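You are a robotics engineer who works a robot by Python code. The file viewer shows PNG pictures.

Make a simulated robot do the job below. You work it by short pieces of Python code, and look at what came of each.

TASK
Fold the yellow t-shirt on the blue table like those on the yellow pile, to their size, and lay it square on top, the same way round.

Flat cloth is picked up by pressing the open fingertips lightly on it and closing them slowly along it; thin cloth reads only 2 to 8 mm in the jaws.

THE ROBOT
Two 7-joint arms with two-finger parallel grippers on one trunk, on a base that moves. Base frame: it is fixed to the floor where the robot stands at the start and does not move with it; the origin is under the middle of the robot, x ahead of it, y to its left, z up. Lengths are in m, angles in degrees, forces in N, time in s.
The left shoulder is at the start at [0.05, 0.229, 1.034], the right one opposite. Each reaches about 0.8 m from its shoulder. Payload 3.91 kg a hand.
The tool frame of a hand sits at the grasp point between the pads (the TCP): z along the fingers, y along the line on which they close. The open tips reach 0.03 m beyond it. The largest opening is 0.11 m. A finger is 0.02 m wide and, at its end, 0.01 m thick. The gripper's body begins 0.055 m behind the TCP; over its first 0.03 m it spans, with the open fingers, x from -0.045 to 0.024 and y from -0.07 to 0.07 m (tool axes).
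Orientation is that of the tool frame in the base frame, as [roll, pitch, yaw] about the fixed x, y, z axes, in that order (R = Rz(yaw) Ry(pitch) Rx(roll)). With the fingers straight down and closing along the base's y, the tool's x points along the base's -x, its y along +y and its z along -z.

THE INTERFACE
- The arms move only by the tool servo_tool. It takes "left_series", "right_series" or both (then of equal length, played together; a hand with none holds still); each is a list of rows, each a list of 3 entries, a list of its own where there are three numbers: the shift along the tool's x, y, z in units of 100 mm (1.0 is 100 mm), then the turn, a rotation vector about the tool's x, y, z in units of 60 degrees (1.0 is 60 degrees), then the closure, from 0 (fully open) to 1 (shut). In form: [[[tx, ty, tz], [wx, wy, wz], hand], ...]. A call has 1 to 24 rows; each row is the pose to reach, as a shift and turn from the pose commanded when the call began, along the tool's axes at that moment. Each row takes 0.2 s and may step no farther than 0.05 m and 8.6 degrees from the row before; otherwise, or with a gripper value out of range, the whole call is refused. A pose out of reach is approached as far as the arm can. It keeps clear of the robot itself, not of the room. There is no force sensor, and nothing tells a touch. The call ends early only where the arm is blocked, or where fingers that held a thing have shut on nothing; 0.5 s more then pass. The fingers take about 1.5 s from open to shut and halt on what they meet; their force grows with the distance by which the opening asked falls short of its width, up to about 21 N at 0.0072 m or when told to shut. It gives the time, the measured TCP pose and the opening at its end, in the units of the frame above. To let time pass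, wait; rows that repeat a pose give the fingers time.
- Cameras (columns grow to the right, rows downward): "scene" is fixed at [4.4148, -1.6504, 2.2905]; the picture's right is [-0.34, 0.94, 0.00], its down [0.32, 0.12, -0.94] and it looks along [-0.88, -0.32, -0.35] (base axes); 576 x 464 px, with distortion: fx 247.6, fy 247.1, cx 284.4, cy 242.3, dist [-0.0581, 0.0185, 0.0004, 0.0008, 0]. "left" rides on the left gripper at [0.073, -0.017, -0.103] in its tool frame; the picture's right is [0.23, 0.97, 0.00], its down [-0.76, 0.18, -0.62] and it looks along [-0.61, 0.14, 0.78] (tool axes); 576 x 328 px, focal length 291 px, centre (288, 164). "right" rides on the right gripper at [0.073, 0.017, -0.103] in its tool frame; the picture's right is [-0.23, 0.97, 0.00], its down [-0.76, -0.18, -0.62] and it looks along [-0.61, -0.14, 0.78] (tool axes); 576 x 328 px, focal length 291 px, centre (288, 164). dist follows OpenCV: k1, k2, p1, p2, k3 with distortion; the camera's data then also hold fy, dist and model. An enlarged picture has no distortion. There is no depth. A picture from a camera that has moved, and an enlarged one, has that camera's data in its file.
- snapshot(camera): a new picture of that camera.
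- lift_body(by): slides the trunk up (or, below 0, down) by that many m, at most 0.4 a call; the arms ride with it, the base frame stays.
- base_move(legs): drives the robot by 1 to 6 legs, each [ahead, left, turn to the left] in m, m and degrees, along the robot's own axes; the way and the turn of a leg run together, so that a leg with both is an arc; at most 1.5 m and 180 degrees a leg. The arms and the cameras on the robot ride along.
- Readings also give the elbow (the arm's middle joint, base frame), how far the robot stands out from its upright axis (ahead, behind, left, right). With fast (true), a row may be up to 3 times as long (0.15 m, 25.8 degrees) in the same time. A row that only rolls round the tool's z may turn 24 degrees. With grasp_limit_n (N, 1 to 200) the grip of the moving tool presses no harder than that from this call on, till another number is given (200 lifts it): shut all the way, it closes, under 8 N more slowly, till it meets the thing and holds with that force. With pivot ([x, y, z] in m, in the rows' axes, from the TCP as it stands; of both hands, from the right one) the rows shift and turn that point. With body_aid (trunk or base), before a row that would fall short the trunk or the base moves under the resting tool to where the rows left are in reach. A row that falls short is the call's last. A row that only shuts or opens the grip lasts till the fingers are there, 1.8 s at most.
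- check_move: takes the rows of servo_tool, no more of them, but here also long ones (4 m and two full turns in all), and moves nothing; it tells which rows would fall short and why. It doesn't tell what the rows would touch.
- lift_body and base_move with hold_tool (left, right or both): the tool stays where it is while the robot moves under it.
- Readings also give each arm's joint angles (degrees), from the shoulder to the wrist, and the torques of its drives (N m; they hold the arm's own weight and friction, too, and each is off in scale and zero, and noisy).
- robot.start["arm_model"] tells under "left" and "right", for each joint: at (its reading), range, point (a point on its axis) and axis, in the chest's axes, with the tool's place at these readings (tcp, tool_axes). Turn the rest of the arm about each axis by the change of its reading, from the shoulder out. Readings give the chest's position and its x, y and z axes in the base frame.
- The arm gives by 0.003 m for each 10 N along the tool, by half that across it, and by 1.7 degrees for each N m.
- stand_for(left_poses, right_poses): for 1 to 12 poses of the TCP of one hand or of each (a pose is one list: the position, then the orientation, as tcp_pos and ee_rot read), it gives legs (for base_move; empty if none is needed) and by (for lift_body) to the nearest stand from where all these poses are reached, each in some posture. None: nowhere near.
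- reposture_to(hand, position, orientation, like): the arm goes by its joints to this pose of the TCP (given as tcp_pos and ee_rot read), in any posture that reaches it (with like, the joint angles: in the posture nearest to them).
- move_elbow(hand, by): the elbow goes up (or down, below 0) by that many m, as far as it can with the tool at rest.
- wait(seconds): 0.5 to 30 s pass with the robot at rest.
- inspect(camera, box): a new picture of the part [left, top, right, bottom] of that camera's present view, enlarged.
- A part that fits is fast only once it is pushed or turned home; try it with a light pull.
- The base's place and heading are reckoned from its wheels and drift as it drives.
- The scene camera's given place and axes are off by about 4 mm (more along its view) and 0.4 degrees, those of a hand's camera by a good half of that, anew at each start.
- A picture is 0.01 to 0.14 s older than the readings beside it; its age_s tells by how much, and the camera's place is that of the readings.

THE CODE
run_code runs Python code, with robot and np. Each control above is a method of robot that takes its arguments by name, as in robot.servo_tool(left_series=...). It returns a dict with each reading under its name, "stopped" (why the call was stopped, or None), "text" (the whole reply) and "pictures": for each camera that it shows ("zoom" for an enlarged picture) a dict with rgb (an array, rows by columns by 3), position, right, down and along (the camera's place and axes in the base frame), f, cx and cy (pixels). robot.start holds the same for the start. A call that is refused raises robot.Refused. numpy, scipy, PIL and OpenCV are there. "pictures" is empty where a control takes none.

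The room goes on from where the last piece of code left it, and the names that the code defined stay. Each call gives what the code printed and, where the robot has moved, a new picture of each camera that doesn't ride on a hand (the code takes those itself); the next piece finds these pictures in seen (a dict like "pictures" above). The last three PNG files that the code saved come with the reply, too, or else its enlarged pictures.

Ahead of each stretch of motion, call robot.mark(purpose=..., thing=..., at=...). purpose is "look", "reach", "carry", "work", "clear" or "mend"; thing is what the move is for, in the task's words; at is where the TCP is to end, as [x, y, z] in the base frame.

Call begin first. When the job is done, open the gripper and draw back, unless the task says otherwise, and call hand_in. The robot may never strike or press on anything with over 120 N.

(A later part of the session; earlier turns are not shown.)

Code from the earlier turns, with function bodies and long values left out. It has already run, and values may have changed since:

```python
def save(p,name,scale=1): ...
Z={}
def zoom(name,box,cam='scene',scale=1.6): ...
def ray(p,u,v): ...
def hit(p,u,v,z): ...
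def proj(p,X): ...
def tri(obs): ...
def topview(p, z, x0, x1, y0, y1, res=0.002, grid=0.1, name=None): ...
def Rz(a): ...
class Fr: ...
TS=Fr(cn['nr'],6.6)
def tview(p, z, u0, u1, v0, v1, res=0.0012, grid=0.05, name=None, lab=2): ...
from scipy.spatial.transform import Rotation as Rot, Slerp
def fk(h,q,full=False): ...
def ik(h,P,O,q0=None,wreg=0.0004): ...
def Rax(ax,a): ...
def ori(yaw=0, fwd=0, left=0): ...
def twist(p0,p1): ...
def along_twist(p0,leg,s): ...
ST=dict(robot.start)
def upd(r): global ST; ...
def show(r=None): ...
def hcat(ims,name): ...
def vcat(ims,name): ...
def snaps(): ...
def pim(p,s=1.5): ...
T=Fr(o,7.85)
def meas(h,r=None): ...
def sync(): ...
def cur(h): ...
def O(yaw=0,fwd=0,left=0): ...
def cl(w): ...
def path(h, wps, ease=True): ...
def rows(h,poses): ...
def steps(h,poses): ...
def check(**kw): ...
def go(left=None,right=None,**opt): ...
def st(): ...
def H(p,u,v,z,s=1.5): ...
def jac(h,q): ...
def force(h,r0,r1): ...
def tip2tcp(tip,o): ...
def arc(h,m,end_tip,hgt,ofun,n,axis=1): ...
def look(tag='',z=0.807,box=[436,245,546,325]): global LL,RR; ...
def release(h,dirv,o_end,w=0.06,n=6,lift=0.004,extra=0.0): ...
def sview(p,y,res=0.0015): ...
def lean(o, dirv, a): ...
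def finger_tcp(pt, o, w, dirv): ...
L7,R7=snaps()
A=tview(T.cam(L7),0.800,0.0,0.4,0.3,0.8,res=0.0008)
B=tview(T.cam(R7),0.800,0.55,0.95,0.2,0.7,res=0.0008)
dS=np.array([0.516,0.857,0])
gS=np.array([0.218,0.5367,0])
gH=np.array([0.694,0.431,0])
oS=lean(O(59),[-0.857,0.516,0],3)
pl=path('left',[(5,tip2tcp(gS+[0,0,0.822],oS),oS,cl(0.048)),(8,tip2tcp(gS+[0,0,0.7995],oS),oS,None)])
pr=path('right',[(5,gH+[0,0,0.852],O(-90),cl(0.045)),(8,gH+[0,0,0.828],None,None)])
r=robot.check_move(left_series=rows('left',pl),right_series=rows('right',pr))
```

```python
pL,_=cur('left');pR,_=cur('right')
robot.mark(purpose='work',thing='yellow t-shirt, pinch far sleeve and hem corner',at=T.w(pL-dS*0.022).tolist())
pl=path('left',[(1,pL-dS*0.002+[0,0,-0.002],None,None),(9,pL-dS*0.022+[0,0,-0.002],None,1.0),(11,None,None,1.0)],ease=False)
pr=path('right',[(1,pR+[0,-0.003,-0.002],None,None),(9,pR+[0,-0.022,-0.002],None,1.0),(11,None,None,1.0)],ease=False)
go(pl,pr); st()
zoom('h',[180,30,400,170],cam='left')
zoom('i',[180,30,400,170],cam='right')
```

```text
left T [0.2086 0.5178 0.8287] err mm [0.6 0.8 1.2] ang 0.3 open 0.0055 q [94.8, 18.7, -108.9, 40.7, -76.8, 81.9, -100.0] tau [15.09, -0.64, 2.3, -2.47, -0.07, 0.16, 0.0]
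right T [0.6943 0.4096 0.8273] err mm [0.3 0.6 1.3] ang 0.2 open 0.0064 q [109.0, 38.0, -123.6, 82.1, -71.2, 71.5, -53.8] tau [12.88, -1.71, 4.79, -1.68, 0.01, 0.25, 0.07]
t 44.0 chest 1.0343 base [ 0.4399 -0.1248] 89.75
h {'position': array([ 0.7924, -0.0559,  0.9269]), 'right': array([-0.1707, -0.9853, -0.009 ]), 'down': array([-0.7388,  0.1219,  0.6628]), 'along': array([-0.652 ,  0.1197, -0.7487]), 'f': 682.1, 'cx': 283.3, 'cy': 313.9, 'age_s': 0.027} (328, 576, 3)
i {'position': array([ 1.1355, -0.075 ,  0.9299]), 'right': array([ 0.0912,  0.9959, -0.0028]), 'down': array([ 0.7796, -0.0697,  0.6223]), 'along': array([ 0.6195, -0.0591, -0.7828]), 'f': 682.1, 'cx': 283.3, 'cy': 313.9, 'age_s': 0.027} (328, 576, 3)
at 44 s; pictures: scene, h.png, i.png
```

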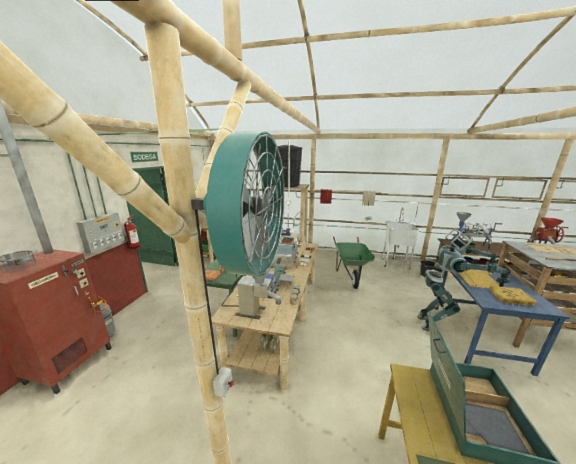

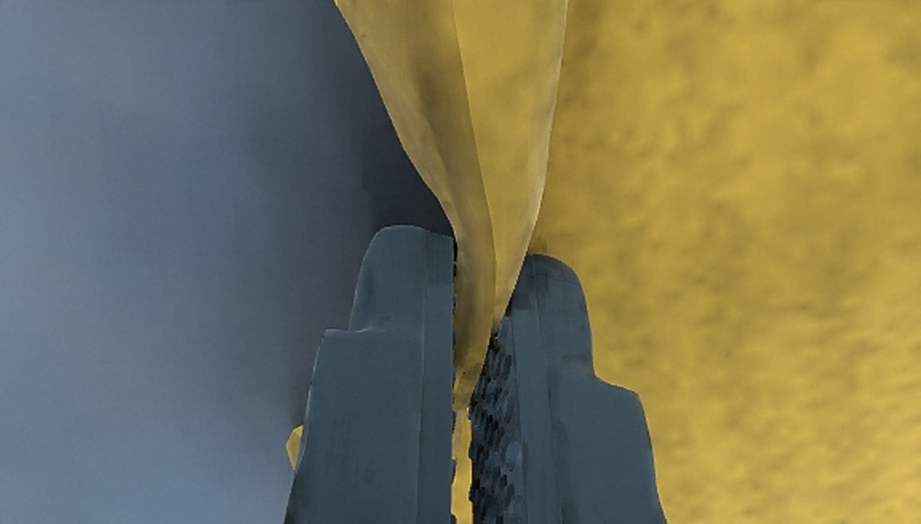

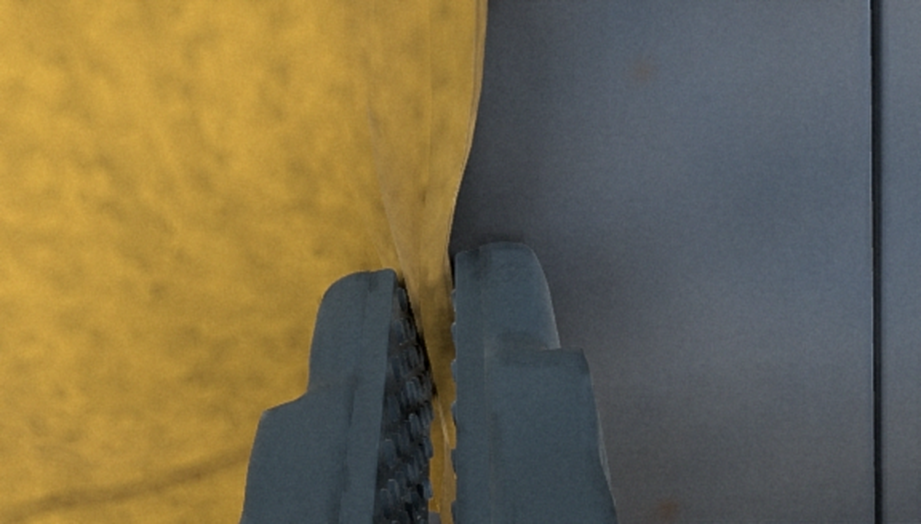

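```python
n=18
sl=Slerp([0,1],Rot.from_matrix([cur('left')[1],O(121,0)]))
pl=arc('left',0,[0.207,0.188,0.826],0.118,lambda s:sl(s).as_matrix(),n)
pr=arc('right',0,[0.694,0.274,0.818],0.046,lambda s:O(-90,22*s),n)
print(steps('left',pl),steps('right',pr))
r=robot.check_move(left_series=rows('left',pl),right_series=rows('right',pr)); print(r['text'][:600])
if 'every row is in reach' in r['text']:
    robot.mark(purpose='work',thing='yellow t-shirt, fold the far side in',at=T.w(pl[-1][0]).tolist())
    go(pl,pr); st(); look()
```

```text
(np.float64(0.0353), np.float64(4.21)) (np.float64(0.0154), np.float64(1.49))
every row is in reach
left T [0.2074 0.1878 0.8564] err mm [ 0.4 -0.2  0.4] ang 0.2 open 0.0052 q [118.7, 65.0, -118.5, 136.9, -83.3, 80.1, 9.8] tau [7.48, -3.56, 3.86, -1.36, -0.05, 0.0, -0.02]
right T [0.6941 0.2637 0.846 ] err mm [0.1 1.  0.2] ang 0.3 open 0.0046 q [118.5, 67.3, -124.3, 135.4, -109.3, 68.3, -19.4] tau [8.03, -4.61, 5.2, -0.91, -0.3, -0.05, 0.1]
t 48.1 chest 1.0338 base [ 0.4399 -0.1248] 89.75
at 48 s; pictures: scene, hands.png, a.png, t1.png
```

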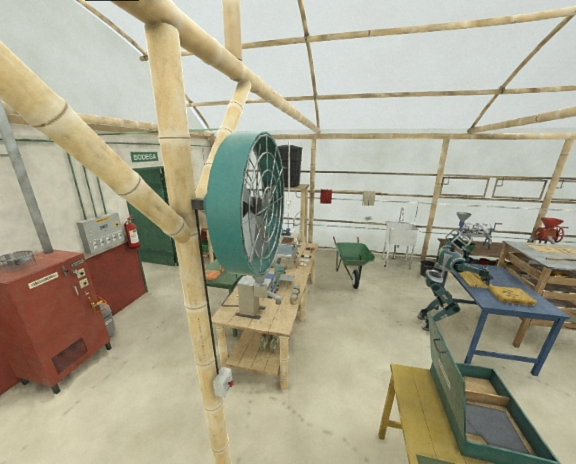

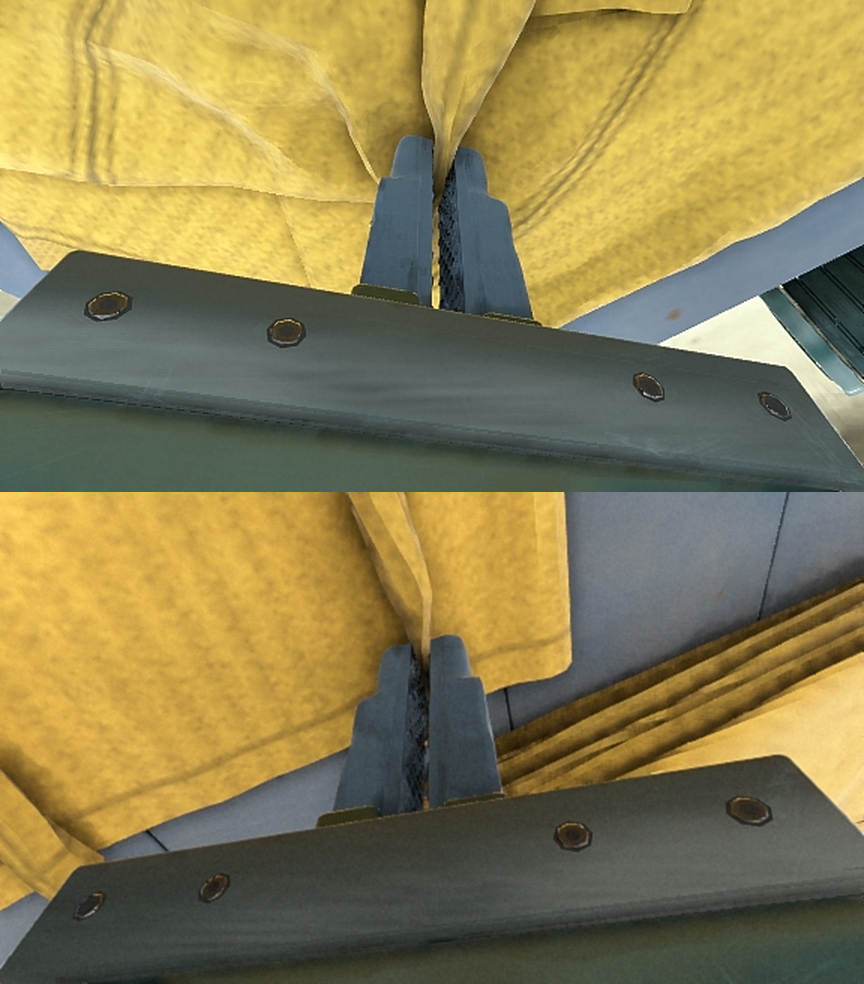

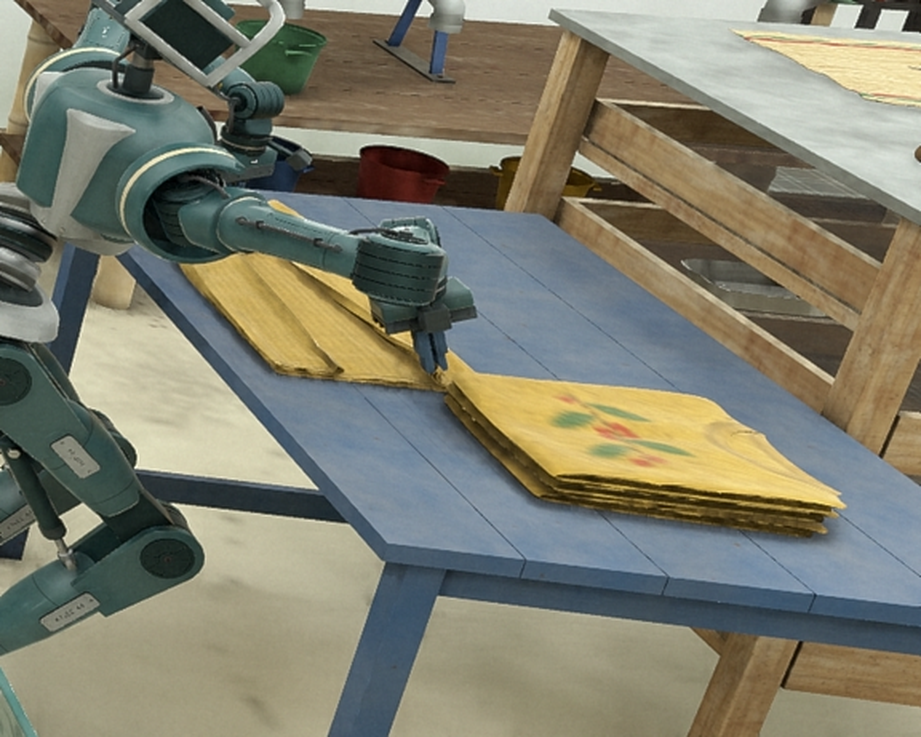

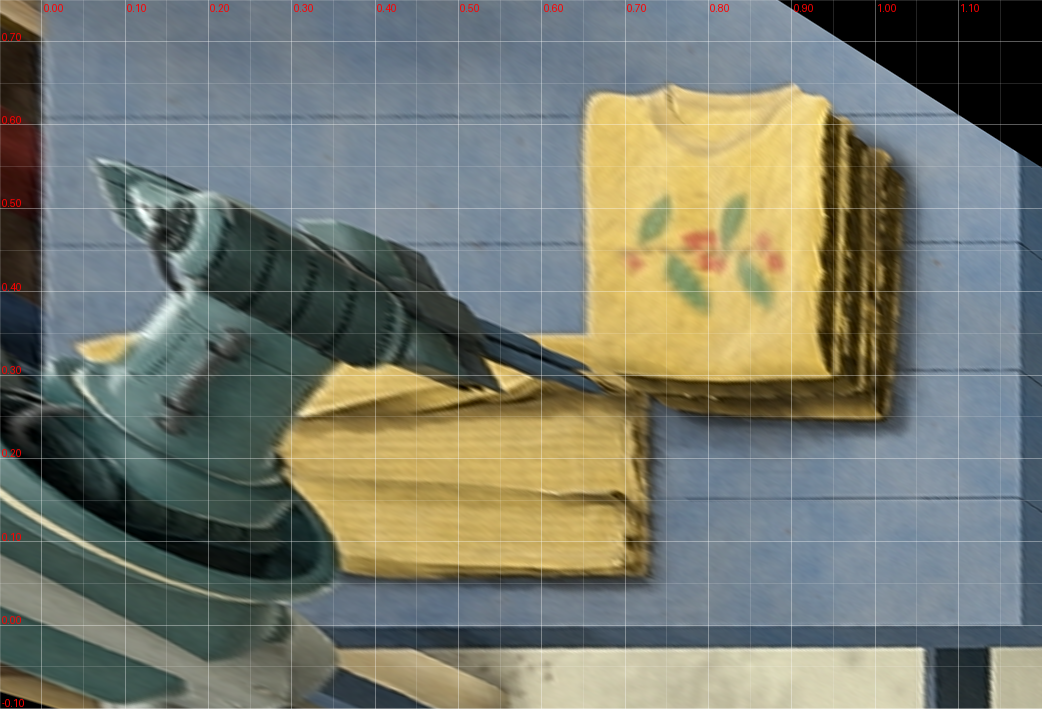

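```python
print('far fold R',H(RR,566,0,0.809),H(RR,571,665-492,0.809),'plank',H(RR,788,0,0.798),H(RR,508,700-492,0.798),H(RR,155,840-492,0.798))
print('near fold L',H(LL,863,177,0.806),H(LL,715,250,0.806),H(LL,565,325,0.806),'table edge',H(LL,863,243,0.799),H(LL,660,342,0.799))
print('far fold L',H(LL,0,222,0.806))
zoom('i',[466,258,502,298])
A=tview(T.cam(LL),0.815,0.0,0.4,0.0,0.45,res=0.0008);B=tview(T.cam(RR),0.808,0.55,0.95,0.05,0.5,res=0.0008)
hcat([A,B],'t2.png')
```

```text
far fold R [0.6571 0.3373 0.809 ] [0.7233 0.3367 0.809 ] plank [0.6914 0.4595 0.798 ] [0.7353 0.3109 0.798 ] [0.729 0.157 0.798]
near fold L [0.3181 0.0566 0.806 ] [0.2607 0.0619 0.806 ] [0.1838 0.0683 0.806 ] table edge [0.3107 0.0081 0.799 ] [0.2095 0.0093 0.799 ]
far fold L [0.0544 0.2973 0.806 ]
i {'position': array([ 4.4148, -1.6504,  2.2905]), 'right': array([-0.3444,  0.9388,  0.    ]), 'down': array([ 0.3241,  0.1189, -0.9385]), 'along': array([-0.8811, -0.3232, -0.3452]), 'f': 2742.6, 'cx': -1992.1, 'cy': -178.5, 'age_s': 0.076} (461, 576, 3)
at 48 s; pictures: i.png, t2.png
```

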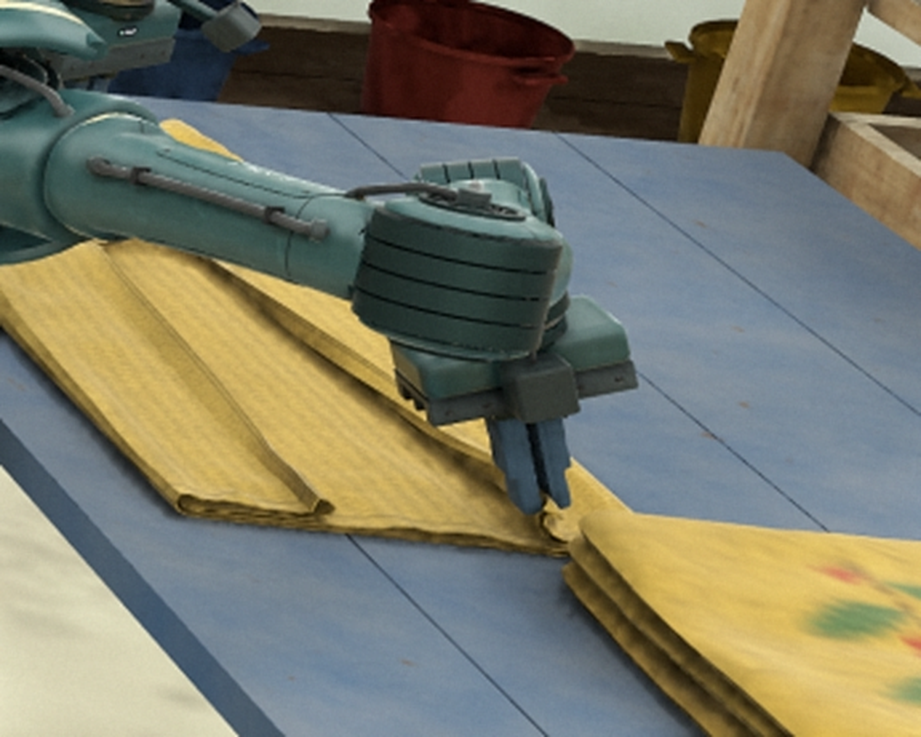

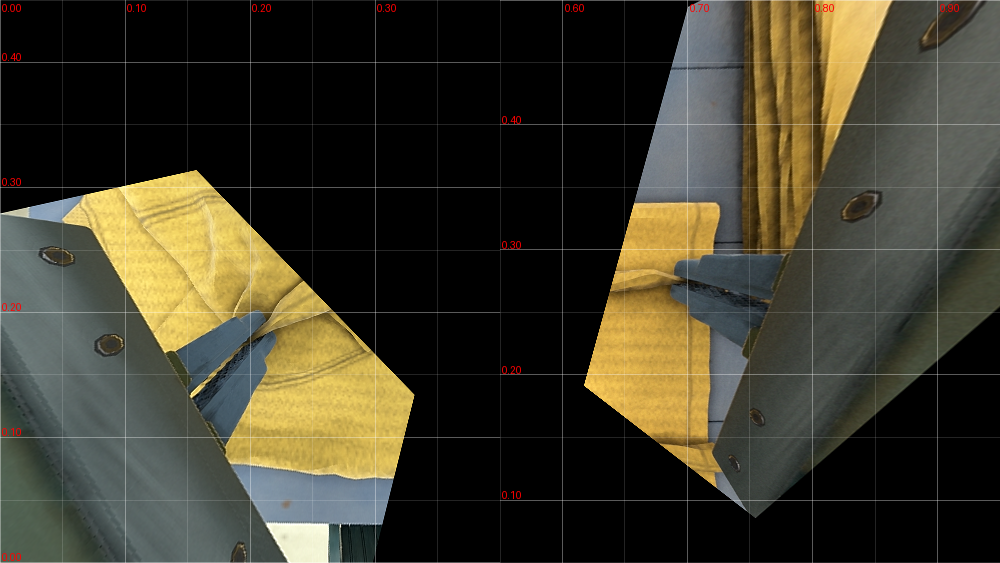

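```python
def release2(h,dirv,o_mid,o_end,zs,w=0.05,sweep=0.06,up=0.07):
    p0,o0=cur(h); t0=p0+o0[:,2]*0.03; dirv=np.array(dirv,float); dirv/=np.linalg.norm(dirv)
    sl=Slerp([0,4,9,13],Rot.from_matrix([o0,o_mid,o_end,o_end])); out=[]
    f0=t0-dirv*0.002
    for k in range(1,14):
        o=sl(k).as_matrix(); ww=w*min(1,k/5)
        a_=np.interp(k,[0,3,9,11,13],[0,0,sweep,sweep+0.008,sweep+0.008]); z=np.interp(k,[0,2,4,9,10,11,12,13],[f0[2],f0[2],zs,zs,zs+0.1*up,zs+0.35*up,zs+0.7*up,zs+up])
        f=f0+dirv*a_; f[2]=z
        out.append((finger_tcp(f,o,ww,dirv),o,cl(ww)))
    return out
dL=np.array([0.516,-0.857,0]); dR=np.array([0,-1.,0])
pl=release2('left',dL,lean(O(121),dL,10),lean(O(121),dL,22),0.8235,sweep=0.055)
pr=release2('right',dR,lean(O(-90),dR,3),lean(O(-90),dR,10),0.8135,sweep=0.05)
print(steps('left',pl),steps('right',pr),pl[-1][0],pr[-1][0])
r=robot.check_move(left_series=rows('left',pl),right_series=rows('right',pr)); print(r['text'][:600])
if 'every row is in reach' in r['text']:
    robot.mark(purpose='clear',thing='yellow t-shirt, far side',at=T.w(pl[-1][0]).tolist())
    go(pl,pr); st(); look()
```

```text
(np.float64(0.0245), np.float64(2.5)) (np.float64(0.0245), np.float64(6.25)) [0.2446 0.1255 0.9307] [0.694  0.1986 0.9174]
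every row is in reach
left T [0.2443 0.1259 0.9316] err mm [-0.3  0.4  0.9] ang 0.2 open 0.0504 q [124.1, 65.3, -110.1, 135.2, -50.7, 85.4, 7.3] tau [6.4, -4.16, 3.39, -2.68, 0.32, -0.16, -0.02]
right T [0.6946 0.1992 0.9175] err mm [0.6 0.6 0.1] ang 0.1 open 0.0497 q [126.2, 62.8, -116.8, 125.2, -65.2, 91.3, -32.5] tau [8.63, -5.24, 5.33, -1.96, 0.15, 0.2, 0.05]
t 51.3 chest 1.0342 base [ 0.4399 -0.1248] 89.75
at 51 s; pictures: scene, hands.png, a.png, t1.png
```

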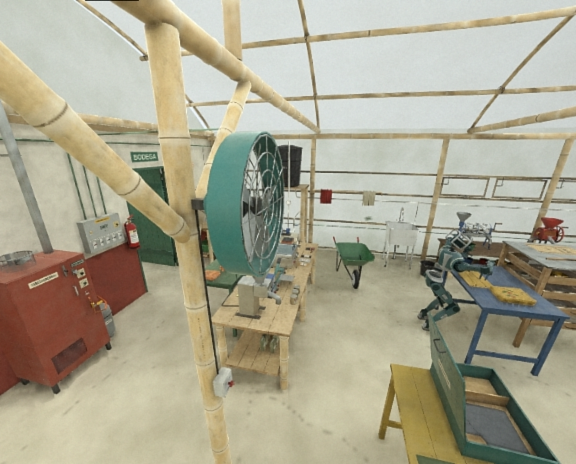

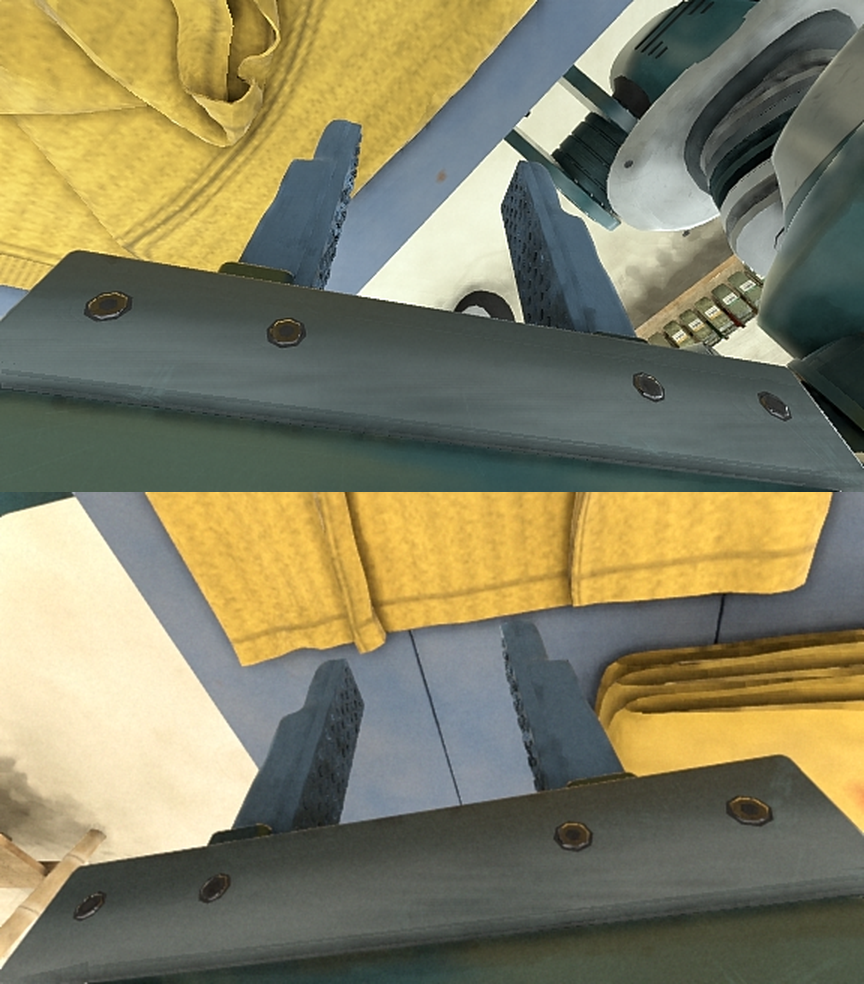

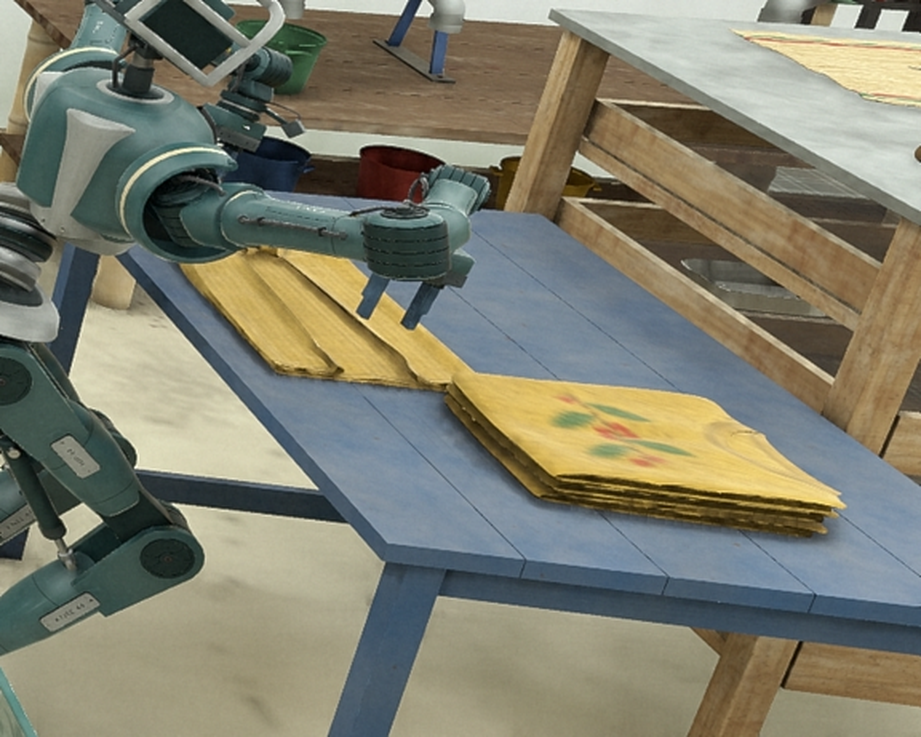

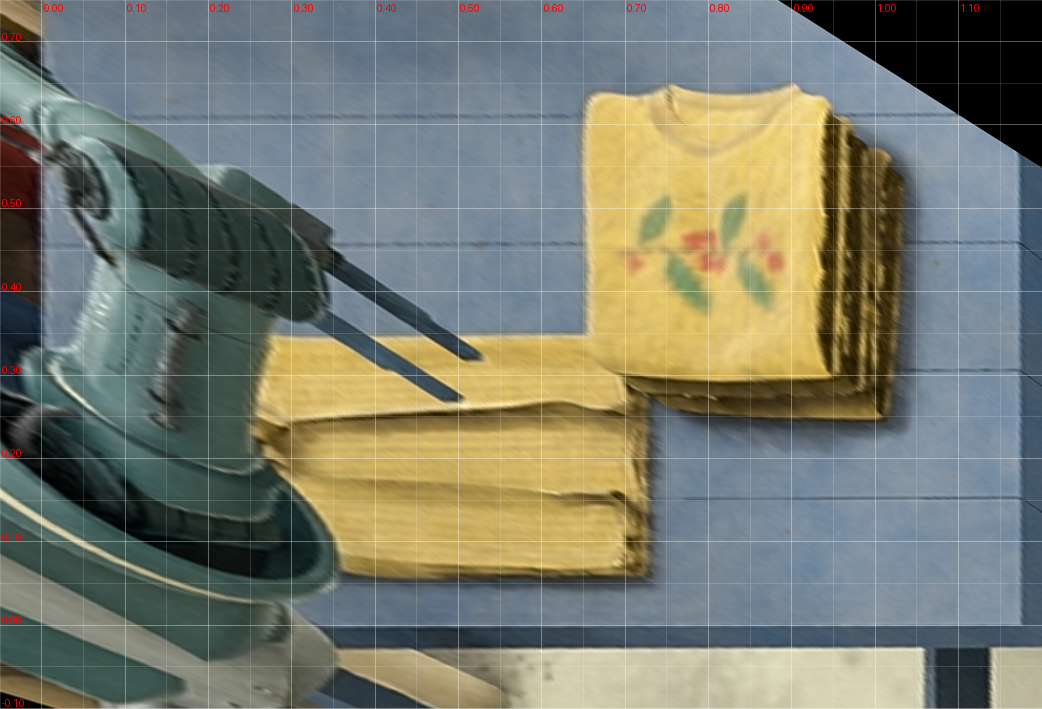

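```python
def rel(base,P,Om,cz=1.034):
    R=Rz(base[2]); return R.T@(np.array(P,float)-[base[0],base[1],cz]),R.T@Om
def seqik(h,seq,q0):
    q=np.array(q0,float); out=[]
    prev=None
    for name,base,cz,P,Om in seq:
        p,o=rel(base,P,Om,cz)
        if prev is None: prev=fk(h,q)
        sl=Slerp([0,1],Rot.from_matrix([prev[1],o]))
        for s in np.linspace(0.2,1,5): q,e,ea=ik(h,prev[0]+(p-prev[0])*s,sl(s).as_matrix(),q)
        prev=(p,o); el=fk(h,q,True)[2][3]
        print(f'{h:5s} {name:10s} err {e*1000:5.1f} {ea:4.1f} q',np.round(q).astype(int),'elbow',np.round(el+[0,0,cz],2))
    return q
for alt in (1,2):
    print('ALT',alt)
    yl=0 if alt==1 else 180; tl=10 if alt==1 else 0
    oL=lean(O(yl),[0,-1,0],tl); oR=lean(O(-180),[0,1,0],tl)
    def key(v,o,du):
        o2=Rz(90)@o
        B3=(0.64,-0.22,90);B4=(0.19,-0.22,90);B5=(0.895,-0.11,90)
        return [('mid',B3,1.034,[0.62,v,0.92],Slerp([0,1],Rot.from_matrix([cur('left' if du<0 else 'right')[1],o]))(0.5).as_matrix()),
         ('hem',B3,1.034,[0.70,v,0.83],o),('lift',B3,1.034,[0.61,v,0.98],o),('down',B4,1.034,[0.085,v,0.86],lean(o,[1,0,0],15)),
         ('pick',(0.3,-0.22,90),1.034,[0.36,v,0.83],o),('hang',(0.3,-0.22,90),1.15,[0.27,v,1.24],o),
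         ('turn45',(0.3,-0.22,90),1.15,np.array([0.3,0.25,1.25])+Rz(45)@[0,v-0.2,0],Rz(45)@o),
         ('turn',B5,1.15,[0.895+du,0.45,1.25],lean(o2,[0,1,0],15)),('over',B5,1.15,[0.895+du,0.60,1.21],lean(o2,[0,1,0],35)),
         ('half',B5,1.15,[0.895+du,0.45,1.03],lean(o2,[0,1,0],35)),('laid',B5,1.15,[0.895+du,0.25,0.885],lean(o2,[0,1,0],35))]
    seqik('left',key(0.307,oL,-0.106),ST['left_joint angles'])
    seqik('right',key(0.094,oR,0.106),ST['right_joint angles'])
```

```text
ALT 1
left  mid        err   0.0  0.0 q [ 102    3 -102   47  -59  101  -75] elbow [0.35 0.22 1.1 ]
left  hem        err   0.0  0.0 q [  93  -10 -103   40  -70   90 -131] elbow [0.35 0.15 1.05]
left  lift       err   0.0  0.0 q [ 108    5  -97   53  -65  103 -131] elbow [0.35 0.24 1.13]
left  down       err   0.0  0.0 q [  95   27  -97   72  -67   84 -138] elbow [0.33 0.35 1.06]
left  pick       err   0.0  0.0 q [  92  -10 -101   40  -72   91 -131] elbow [0.35 0.16 1.04]
left  hang       err   6.8  1.0 q [ 129  -12 -145   25  -16  113 -152] elbow [0.29 0.15 1.33]
left  turn45     err   0.0  0.0 q [ 127   -7 -145   21  -15  113 -112] elbow [0.3  0.18 1.32]
left  turn       err   0.0  0.0 q [ 146    8 -145   60  -22   76  -66] elbow [0.24 0.26 1.4 ]
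left  over       err   0.0  0.0 q [ 123    0 -145   30  -29   61  -76] elbow [0.32 0.22 1.31]
left  half       err   0.0  0.0 q [ 135   18 -145  102  -87   28  -14] elbow [0.27 0.31 1.35]
left  laid       err   0.0  0.0 q [ 110   27 -140  140 -152   62   43] elbow [0.32 0.36 1.23]
right mid        err   0.0  0.0 q [ 128   12 -110  115  -59   63   45] elbow [ 0.3  -0.27  1.22]
right hem        err   0.0  0.0 q [ 134    9 -132  132  -83   43  106] elbow [ 0.28 -0.26  1.24]
right lift       err   0.0  0.0 q [ 141    7 -109  113  -54   67   91] elbow [ 0.25 -0.25  1.27]
right down       err   0.0  0.0 q [ 127  -21 -115   94  -60   72   97] elbow [ 0.28 -0.1   1.2 ]
right pick       err   0.0  0.0 q [ 132   11 -130  132  -84   46  107] elbow [ 0.29 -0.27  1.23]
right hang       err   0.0  0.0 q [148  10 -99  94 -43  88  80] elbow [ 0.22 -0.26  1.41]
right turn45     err   0.0  0.0 q [135  28 -94  93 -53  96  23] elbow [ 0.25 -0.36  1.35]
right turn       err   0.0  0.0 q [123  20 -93  60 -69  94 -48] elbow [ 0.3  -0.32  1.31]
right over       err   0.0  0.0 q [113   6 -96  30 -80  72 -68] elbow [ 0.34 -0.24  1.27]
right half       err   0.0  0.0 q [ 109   36 -108  102 -107   57  -19] elbow [ 0.3  -0.39  1.23]
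right laid       err   0.0  0.0 q [  90   41 -119  140 -151   73   21] elbow [ 0.3  -0.42  1.14]
ALT 2
left  mid        err   0.0  0.0 q [ 110    9 -112   63  -53   83   18] elbow [0.34 0.26 1.13]
left  hem        err   0.0  0.0 q [ 105   -8 -122   56  -57   72   55] elbow [0.35 0.17 1.1 ]
left  lift       err   0.0  0.0 q [ 121    7 -117   66  -53   85   50] elbow [0.32 0.25 1.19]
left  down       err   0.0  0.0 q [ 110   27 -120   83  -58   62   44] elbow [0.32 0.36 1.12]
left  pick       err   0.0  0.0 q [  94   -4 -101   56  -81   83   59] elbow [0.36 0.19 1.05]
left  hang       err   0.0  0.0 q [120   0 -90  39 -70 113  44] elbow [0.32 0.21 1.31]
left  turn45     err   0.0  0.0 q [123   2 -98  35 -65 113  81] elbow [0.31 0.22 1.32]
left  turn       err   0.0  0.0 q [ 127   15 -102   57  -69   97  131] elbow [0.29 0.29 1.33]
left  over       err   0.0  0.0 q [ 115    0 -106   25  -80   74  115] elbow [0.33 0.21 1.27]
left  half       err   0.0  0.0 q [ 117   27 -118  100 -104   61  169] elbow [0.31 0.36 1.27]
left  laid       err   0.0  0.0 q [  43   36  -73  137 -161  104  170] elbow [0.23 0.4  0.96]
right mid        err   0.0  0.0 q [ 126   11 -110  111  -53   66   41] elbow [ 0.3  -0.27  1.21]
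right hem        err   0.0  0.0 q [ 132   11 -133  126  -66   45   88] elbow [ 0.29 -0.28  1.23]
right lift       err   0.0  0.0 q [ 140    7 -111  107  -43   69   81] elbow [ 0.26 -0.25  1.27]
right down       err   0.0  0.0 q [ 126  -20 -117   88  -49   73   88] elbow [ 0.29 -0.11  1.19]
right pick       err   0.0  0.0 q [ 130   12 -131  126  -67   46   89] elbow [ 0.29 -0.28  1.22]
right hang       err   0.0  0.0 q [ 147    8 -103   89  -34   91   74] elbow [ 0.22 -0.26  1.41]
right turn45     err   0.0  0.0 q [136  22 -99  85 -48 103  19] elbow [ 0.26 -0.33  1.36]
right turn       err   0.0  0.0 q [ 126   15 -100   57  -71   98  -48] elbow [ 0.3  -0.29  1.33]
right over       err   0.0  0.0 q [ 114    0 -104   25  -82   75  -65] elbow [ 0.33 -0.21  1.27]
right half       err   0.0  0.0 q [ 115   28 -116  100 -106   62  -12] elbow [ 0.31 -0.36  1.26]
right laid       err   0.0  0.0 q [  99   28 -126  137 -142   79   32] elbow [ 0.33 -0.36  1.18]
at 51 s; pictures: none, as the robot has not moved
```

```python
def baseT():
    c_=T.t([ST['chest position'][0],ST['chest position'][1],0]); ax=ST['chest axes'][0] if False else None
    return [c_[0],c_[1],ST['robot x, y, heading'][2]-T.a]
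def drive(target,**kw):
    l=twist(baseT(),target); r=upd(robot.base_move(legs=[l],**kw)); sync(); print('leg',np.round(l,3),'stopped',r['stopped'],'now',np.round(baseT(),3)); return r
robot.mark(purpose='reach',thing='yellow t-shirt, hem corners',at=T.w([0.70,0.307,0.83]).tolist())
drive([0.63,-0.215,90])
oL=lean(lean(O(0),[0,-1,0],10),[-1,0,0],3); oR=lean(lean(O(-180),[0,1,0],10),[-1,0,0],3)
pl=path('left',[(8,[0.54,0.22,0.95],O(62,-3),None),(16,tip2tcp([0.698,0.305,0.862],oL),oL,cl(0.05))])
pr=path('right',[(8,[0.79,0.095,0.925],O(-140,3),None),(16,tip2tcp([0.700,0.096,0.862],oR),oR,cl(0.05))])
print(steps('left',pl),steps('right',pr))
r=robot.check_move(left_series=rows('left',pl),right_series=rows('right',pr)); print(r['text'][:600])
L8,R8=snaps(); vcat([pim(L8),pim(R8)],'hands.png')
zoom('a',[436,245,546,325]); tview(TS.cam(Z['a']),0.807,-0.05,1.2,-0.1,0.75,name='t1.png')
```

```text
leg [-0.091 -0.19   0.25 ] stopped None now [ 0.632 -0.219 89.75 ]
(np.float64(0.0363), np.float64(7.76)) (np.float64(0.016), np.float64(6.46))
every row is in reach
a {'position': array([ 4.4148, -1.6504,  2.2905]), 'right': array([-0.3444,  0.9388,  0.    ]), 'down': array([ 0.3241,  0.1189, -0.9385]), 'along': array([-0.8811, -0.3232, -0.3452]), 'f': 1203.4, 'cx': -750.3, 'cy': 13.9, 'age_s': 0.047} (461, 576, 3)
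at 53 s; pictures: scene, hands.png, a.png, t1.png
```

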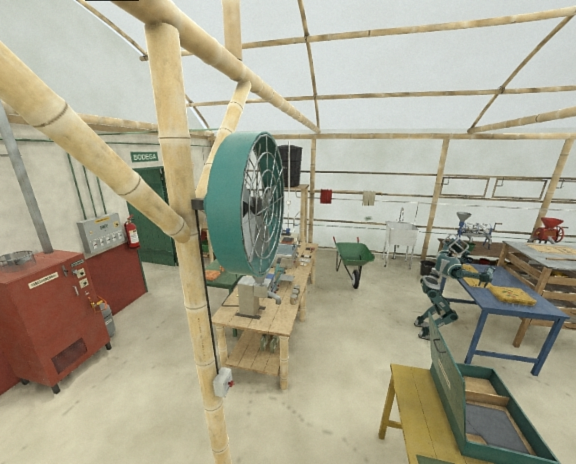

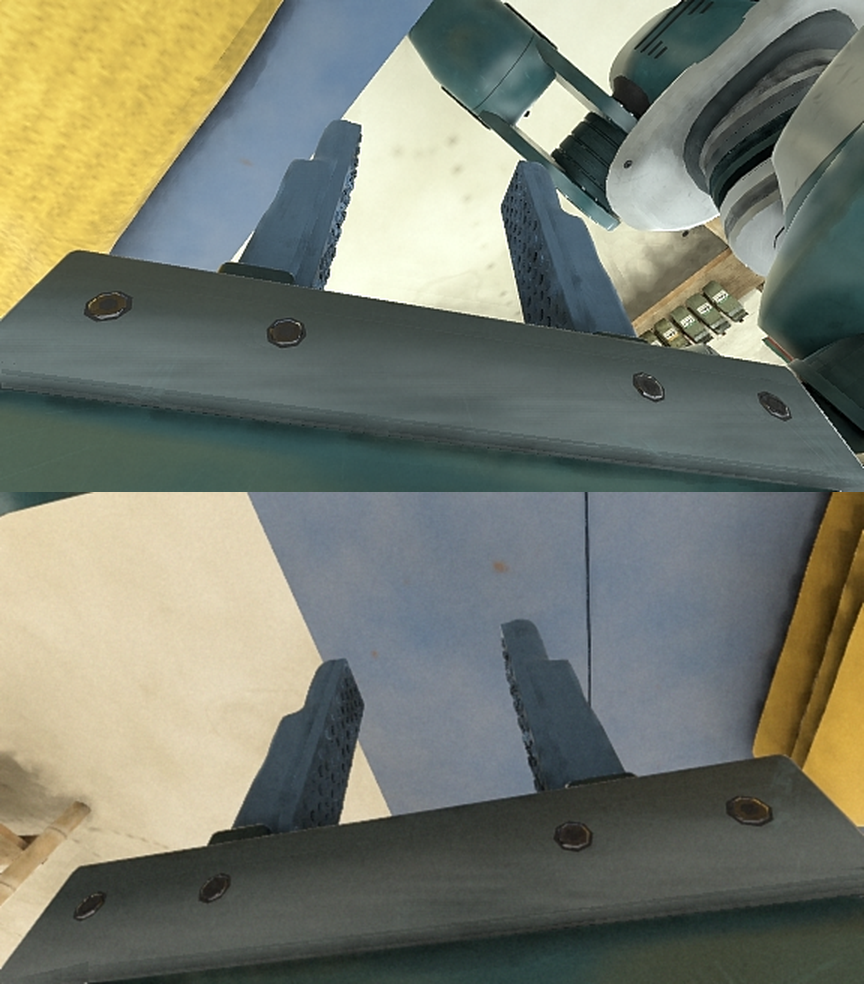

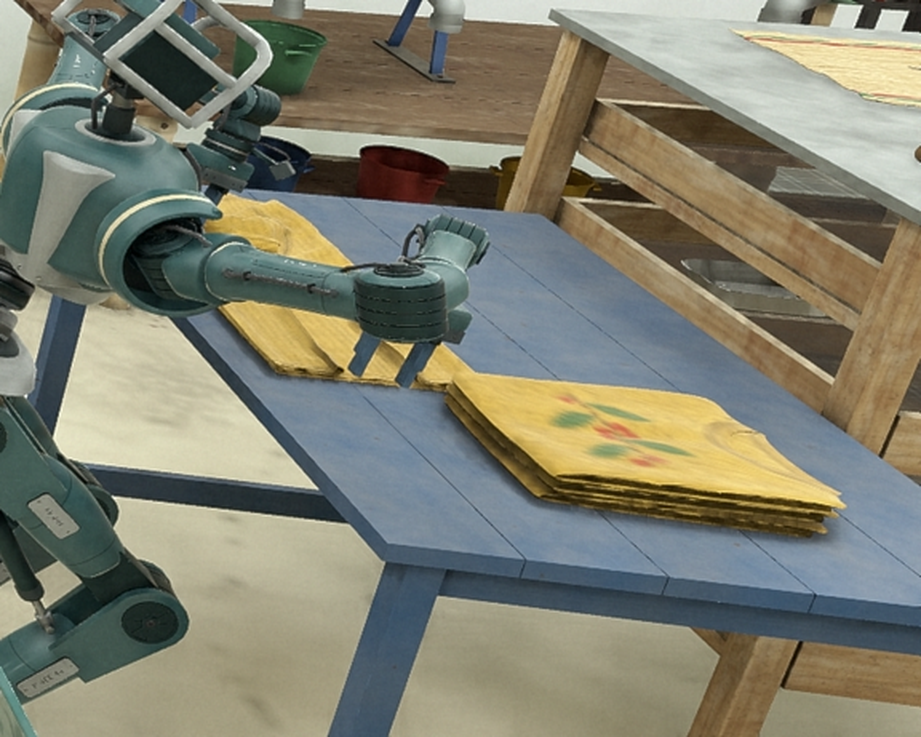

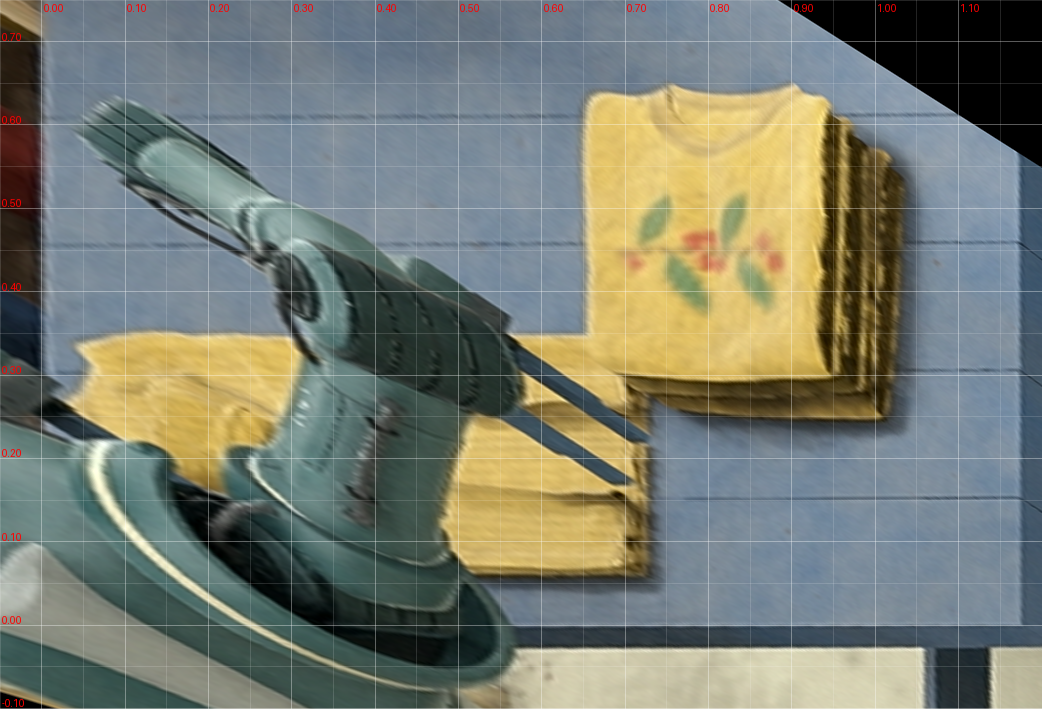

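```python
go(pl,pr); st()
L9,R9=snaps(); vcat([pim(L9),pim(R9)],'hands.png')
A=tview(T.cam(L9),0.805,0.5,0.9,0.15,0.55,res=0.0008);B=tview(T.cam(R9),0.805,0.5,0.9,-0.1,0.3,res=0.0008)
hcat([A,B],'t2.png')
zoom('i',[452,246,512,306])
```

```text
left T [0.6985 0.3108 0.8911] err mm [-1.1  0.6 -0.4] ang 0.2 open 0.0504 q [97.4, -15.0, -98.1, 32.0, -72.2, 99.7, -132.4] tau [14.54, 0.96, 2.35, -1.42, 0.1, 0.11, 0.09]
right T [0.7004 0.0921 0.8909] err mm [-1.1  1.3 -0.6] ang 0.2 open 0.0497 q [130.9, 25.2, -117.6, 133.8, -77.8, 59.3, 99.3] tau [8.91, 0.74, 4.27, -2.47, -0.2, 0.07, 0.06]
t 57.6 chest 1.0344 base [ 0.6306 -0.2178] 89.95
i {'position': array([ 4.4148, -1.6504,  2.2905]), 'right': array([-0.3444,  0.9388,  0.    ]), 'down': array([ 0.3241,  0.1189, -0.9385]), 'along': array([-0.8811, -0.3232, -0.3452]), 'f': 1825.8, 'cx': -1214.9, 'cy': -27.5, 'age_s': 0.106} (461, 576, 3)
at 58 s; pictures: scene, hands.png, t2.png, i.png
```

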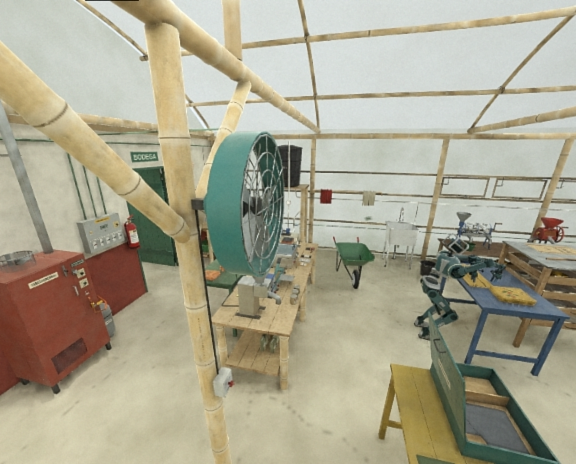

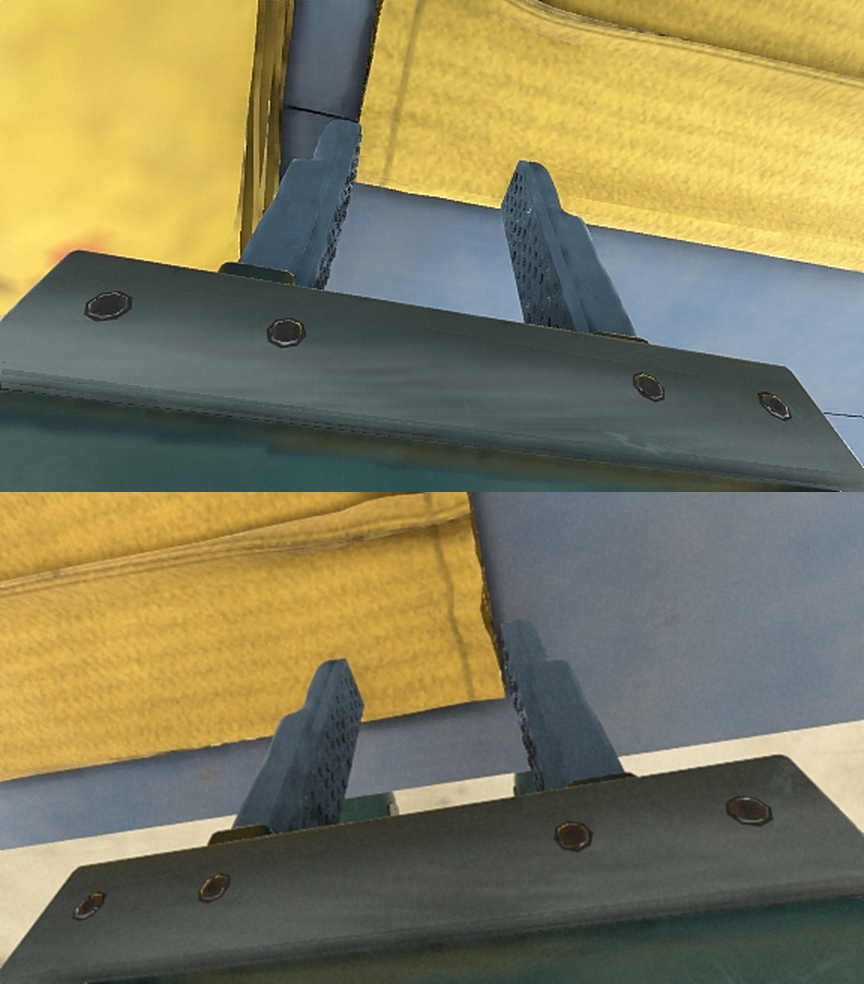

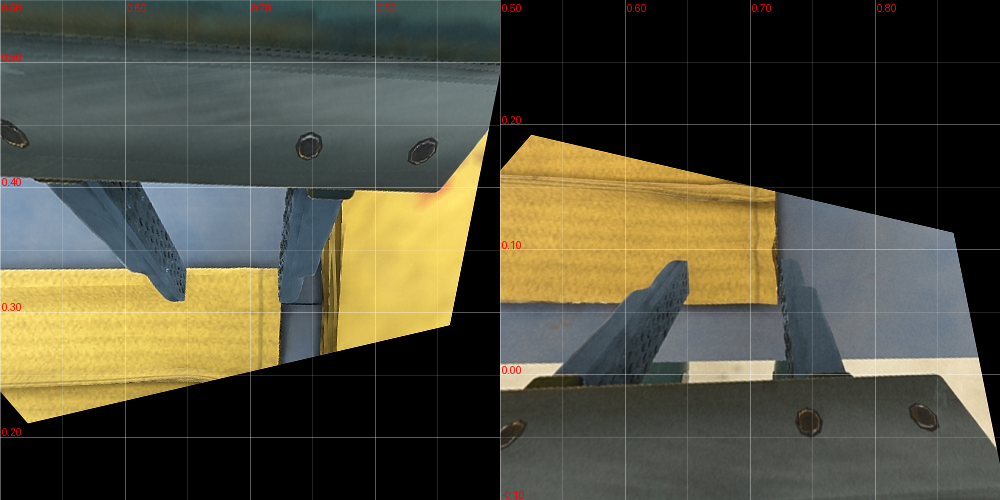

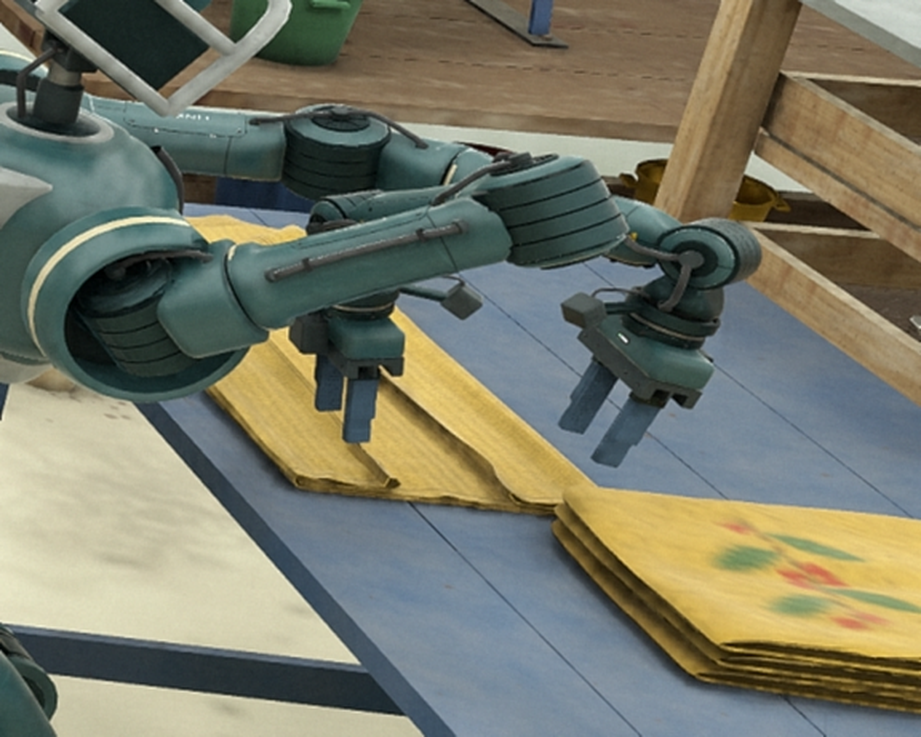

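```python
tL=np.array([0.7025,0.303,0.8015]); tR=np.array([0.6995,0.090,0.800])
pl=path('left',[(3,tip2tcp(tL+[0,0,0.02],oL),oL,None),(6,tip2tcp(tL,oL),oL,None)])
pr=path('right',[(3,tip2tcp(tR+[0,0,0.02],oR),oR,None),(6,tip2tcp(tR,oR),oR,None)])
r=robot.check_move(left_series=rows('left',pl),right_series=rows('right',pr)); print(r['text'][:600])
if 'every row is in reach' in r['text']:
    go(pl,pr); st()
    zoom('h',[160,40,400,170],cam='left')
    zoom('i',[180,40,420,170],cam='right')
```

```text
every row is in reach
left T [0.7035 0.3086 0.8312] err mm [-0.5  0.4  0.2] ang 0.2 open 0.0504 q [91.5, -15.5, -100.4, 32.6, -74.6, 94.3, -132.0] tau [14.58, -0.73, 2.21, -1.76, 0.06, 0.06, 0.04]
right T [0.7    0.0859 0.8309] err mm [-1.   1.1  1.4] ang 0.2 open 0.0497 q [124.5, 20.0, -124.6, 135.4, -91.9, 53.5, 109.6] tau [9.08, 0.59, 3.37, -0.72, -0.02, 0.03, 0.09]
t 59.1 chest 1.0343 base [ 0.6307 -0.2178] 89.95
h {'position': array([ 1.2621, -0.2312,  0.9437]), 'right': array([-0.9301, -0.3569,  0.0876]), 'down': array([-0.2719,  0.8287,  0.4892]), 'along': array([-0.2472,  0.4311, -0.8678]), 'f': 698.7, 'cx': 307.2, 'cy': 305.6, 'age_s': 0.034} (328, 576, 3)
i {'position': array([ 1.2749, -0.3455,  0.9434]), 'right': array([ 0.9921, -0.0895, -0.0873]), 'down': array([-0.0356, -0.8714,  0.4894]), 'along': array([-0.1199, -0.4824, -0.8678]), 'f': 698.7, 'cx': 259.2, 'cy': 305.6, 'age_s': 0.034} (328, 576, 3)
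at 59 s; pictures: scene, h.png, i.png
```

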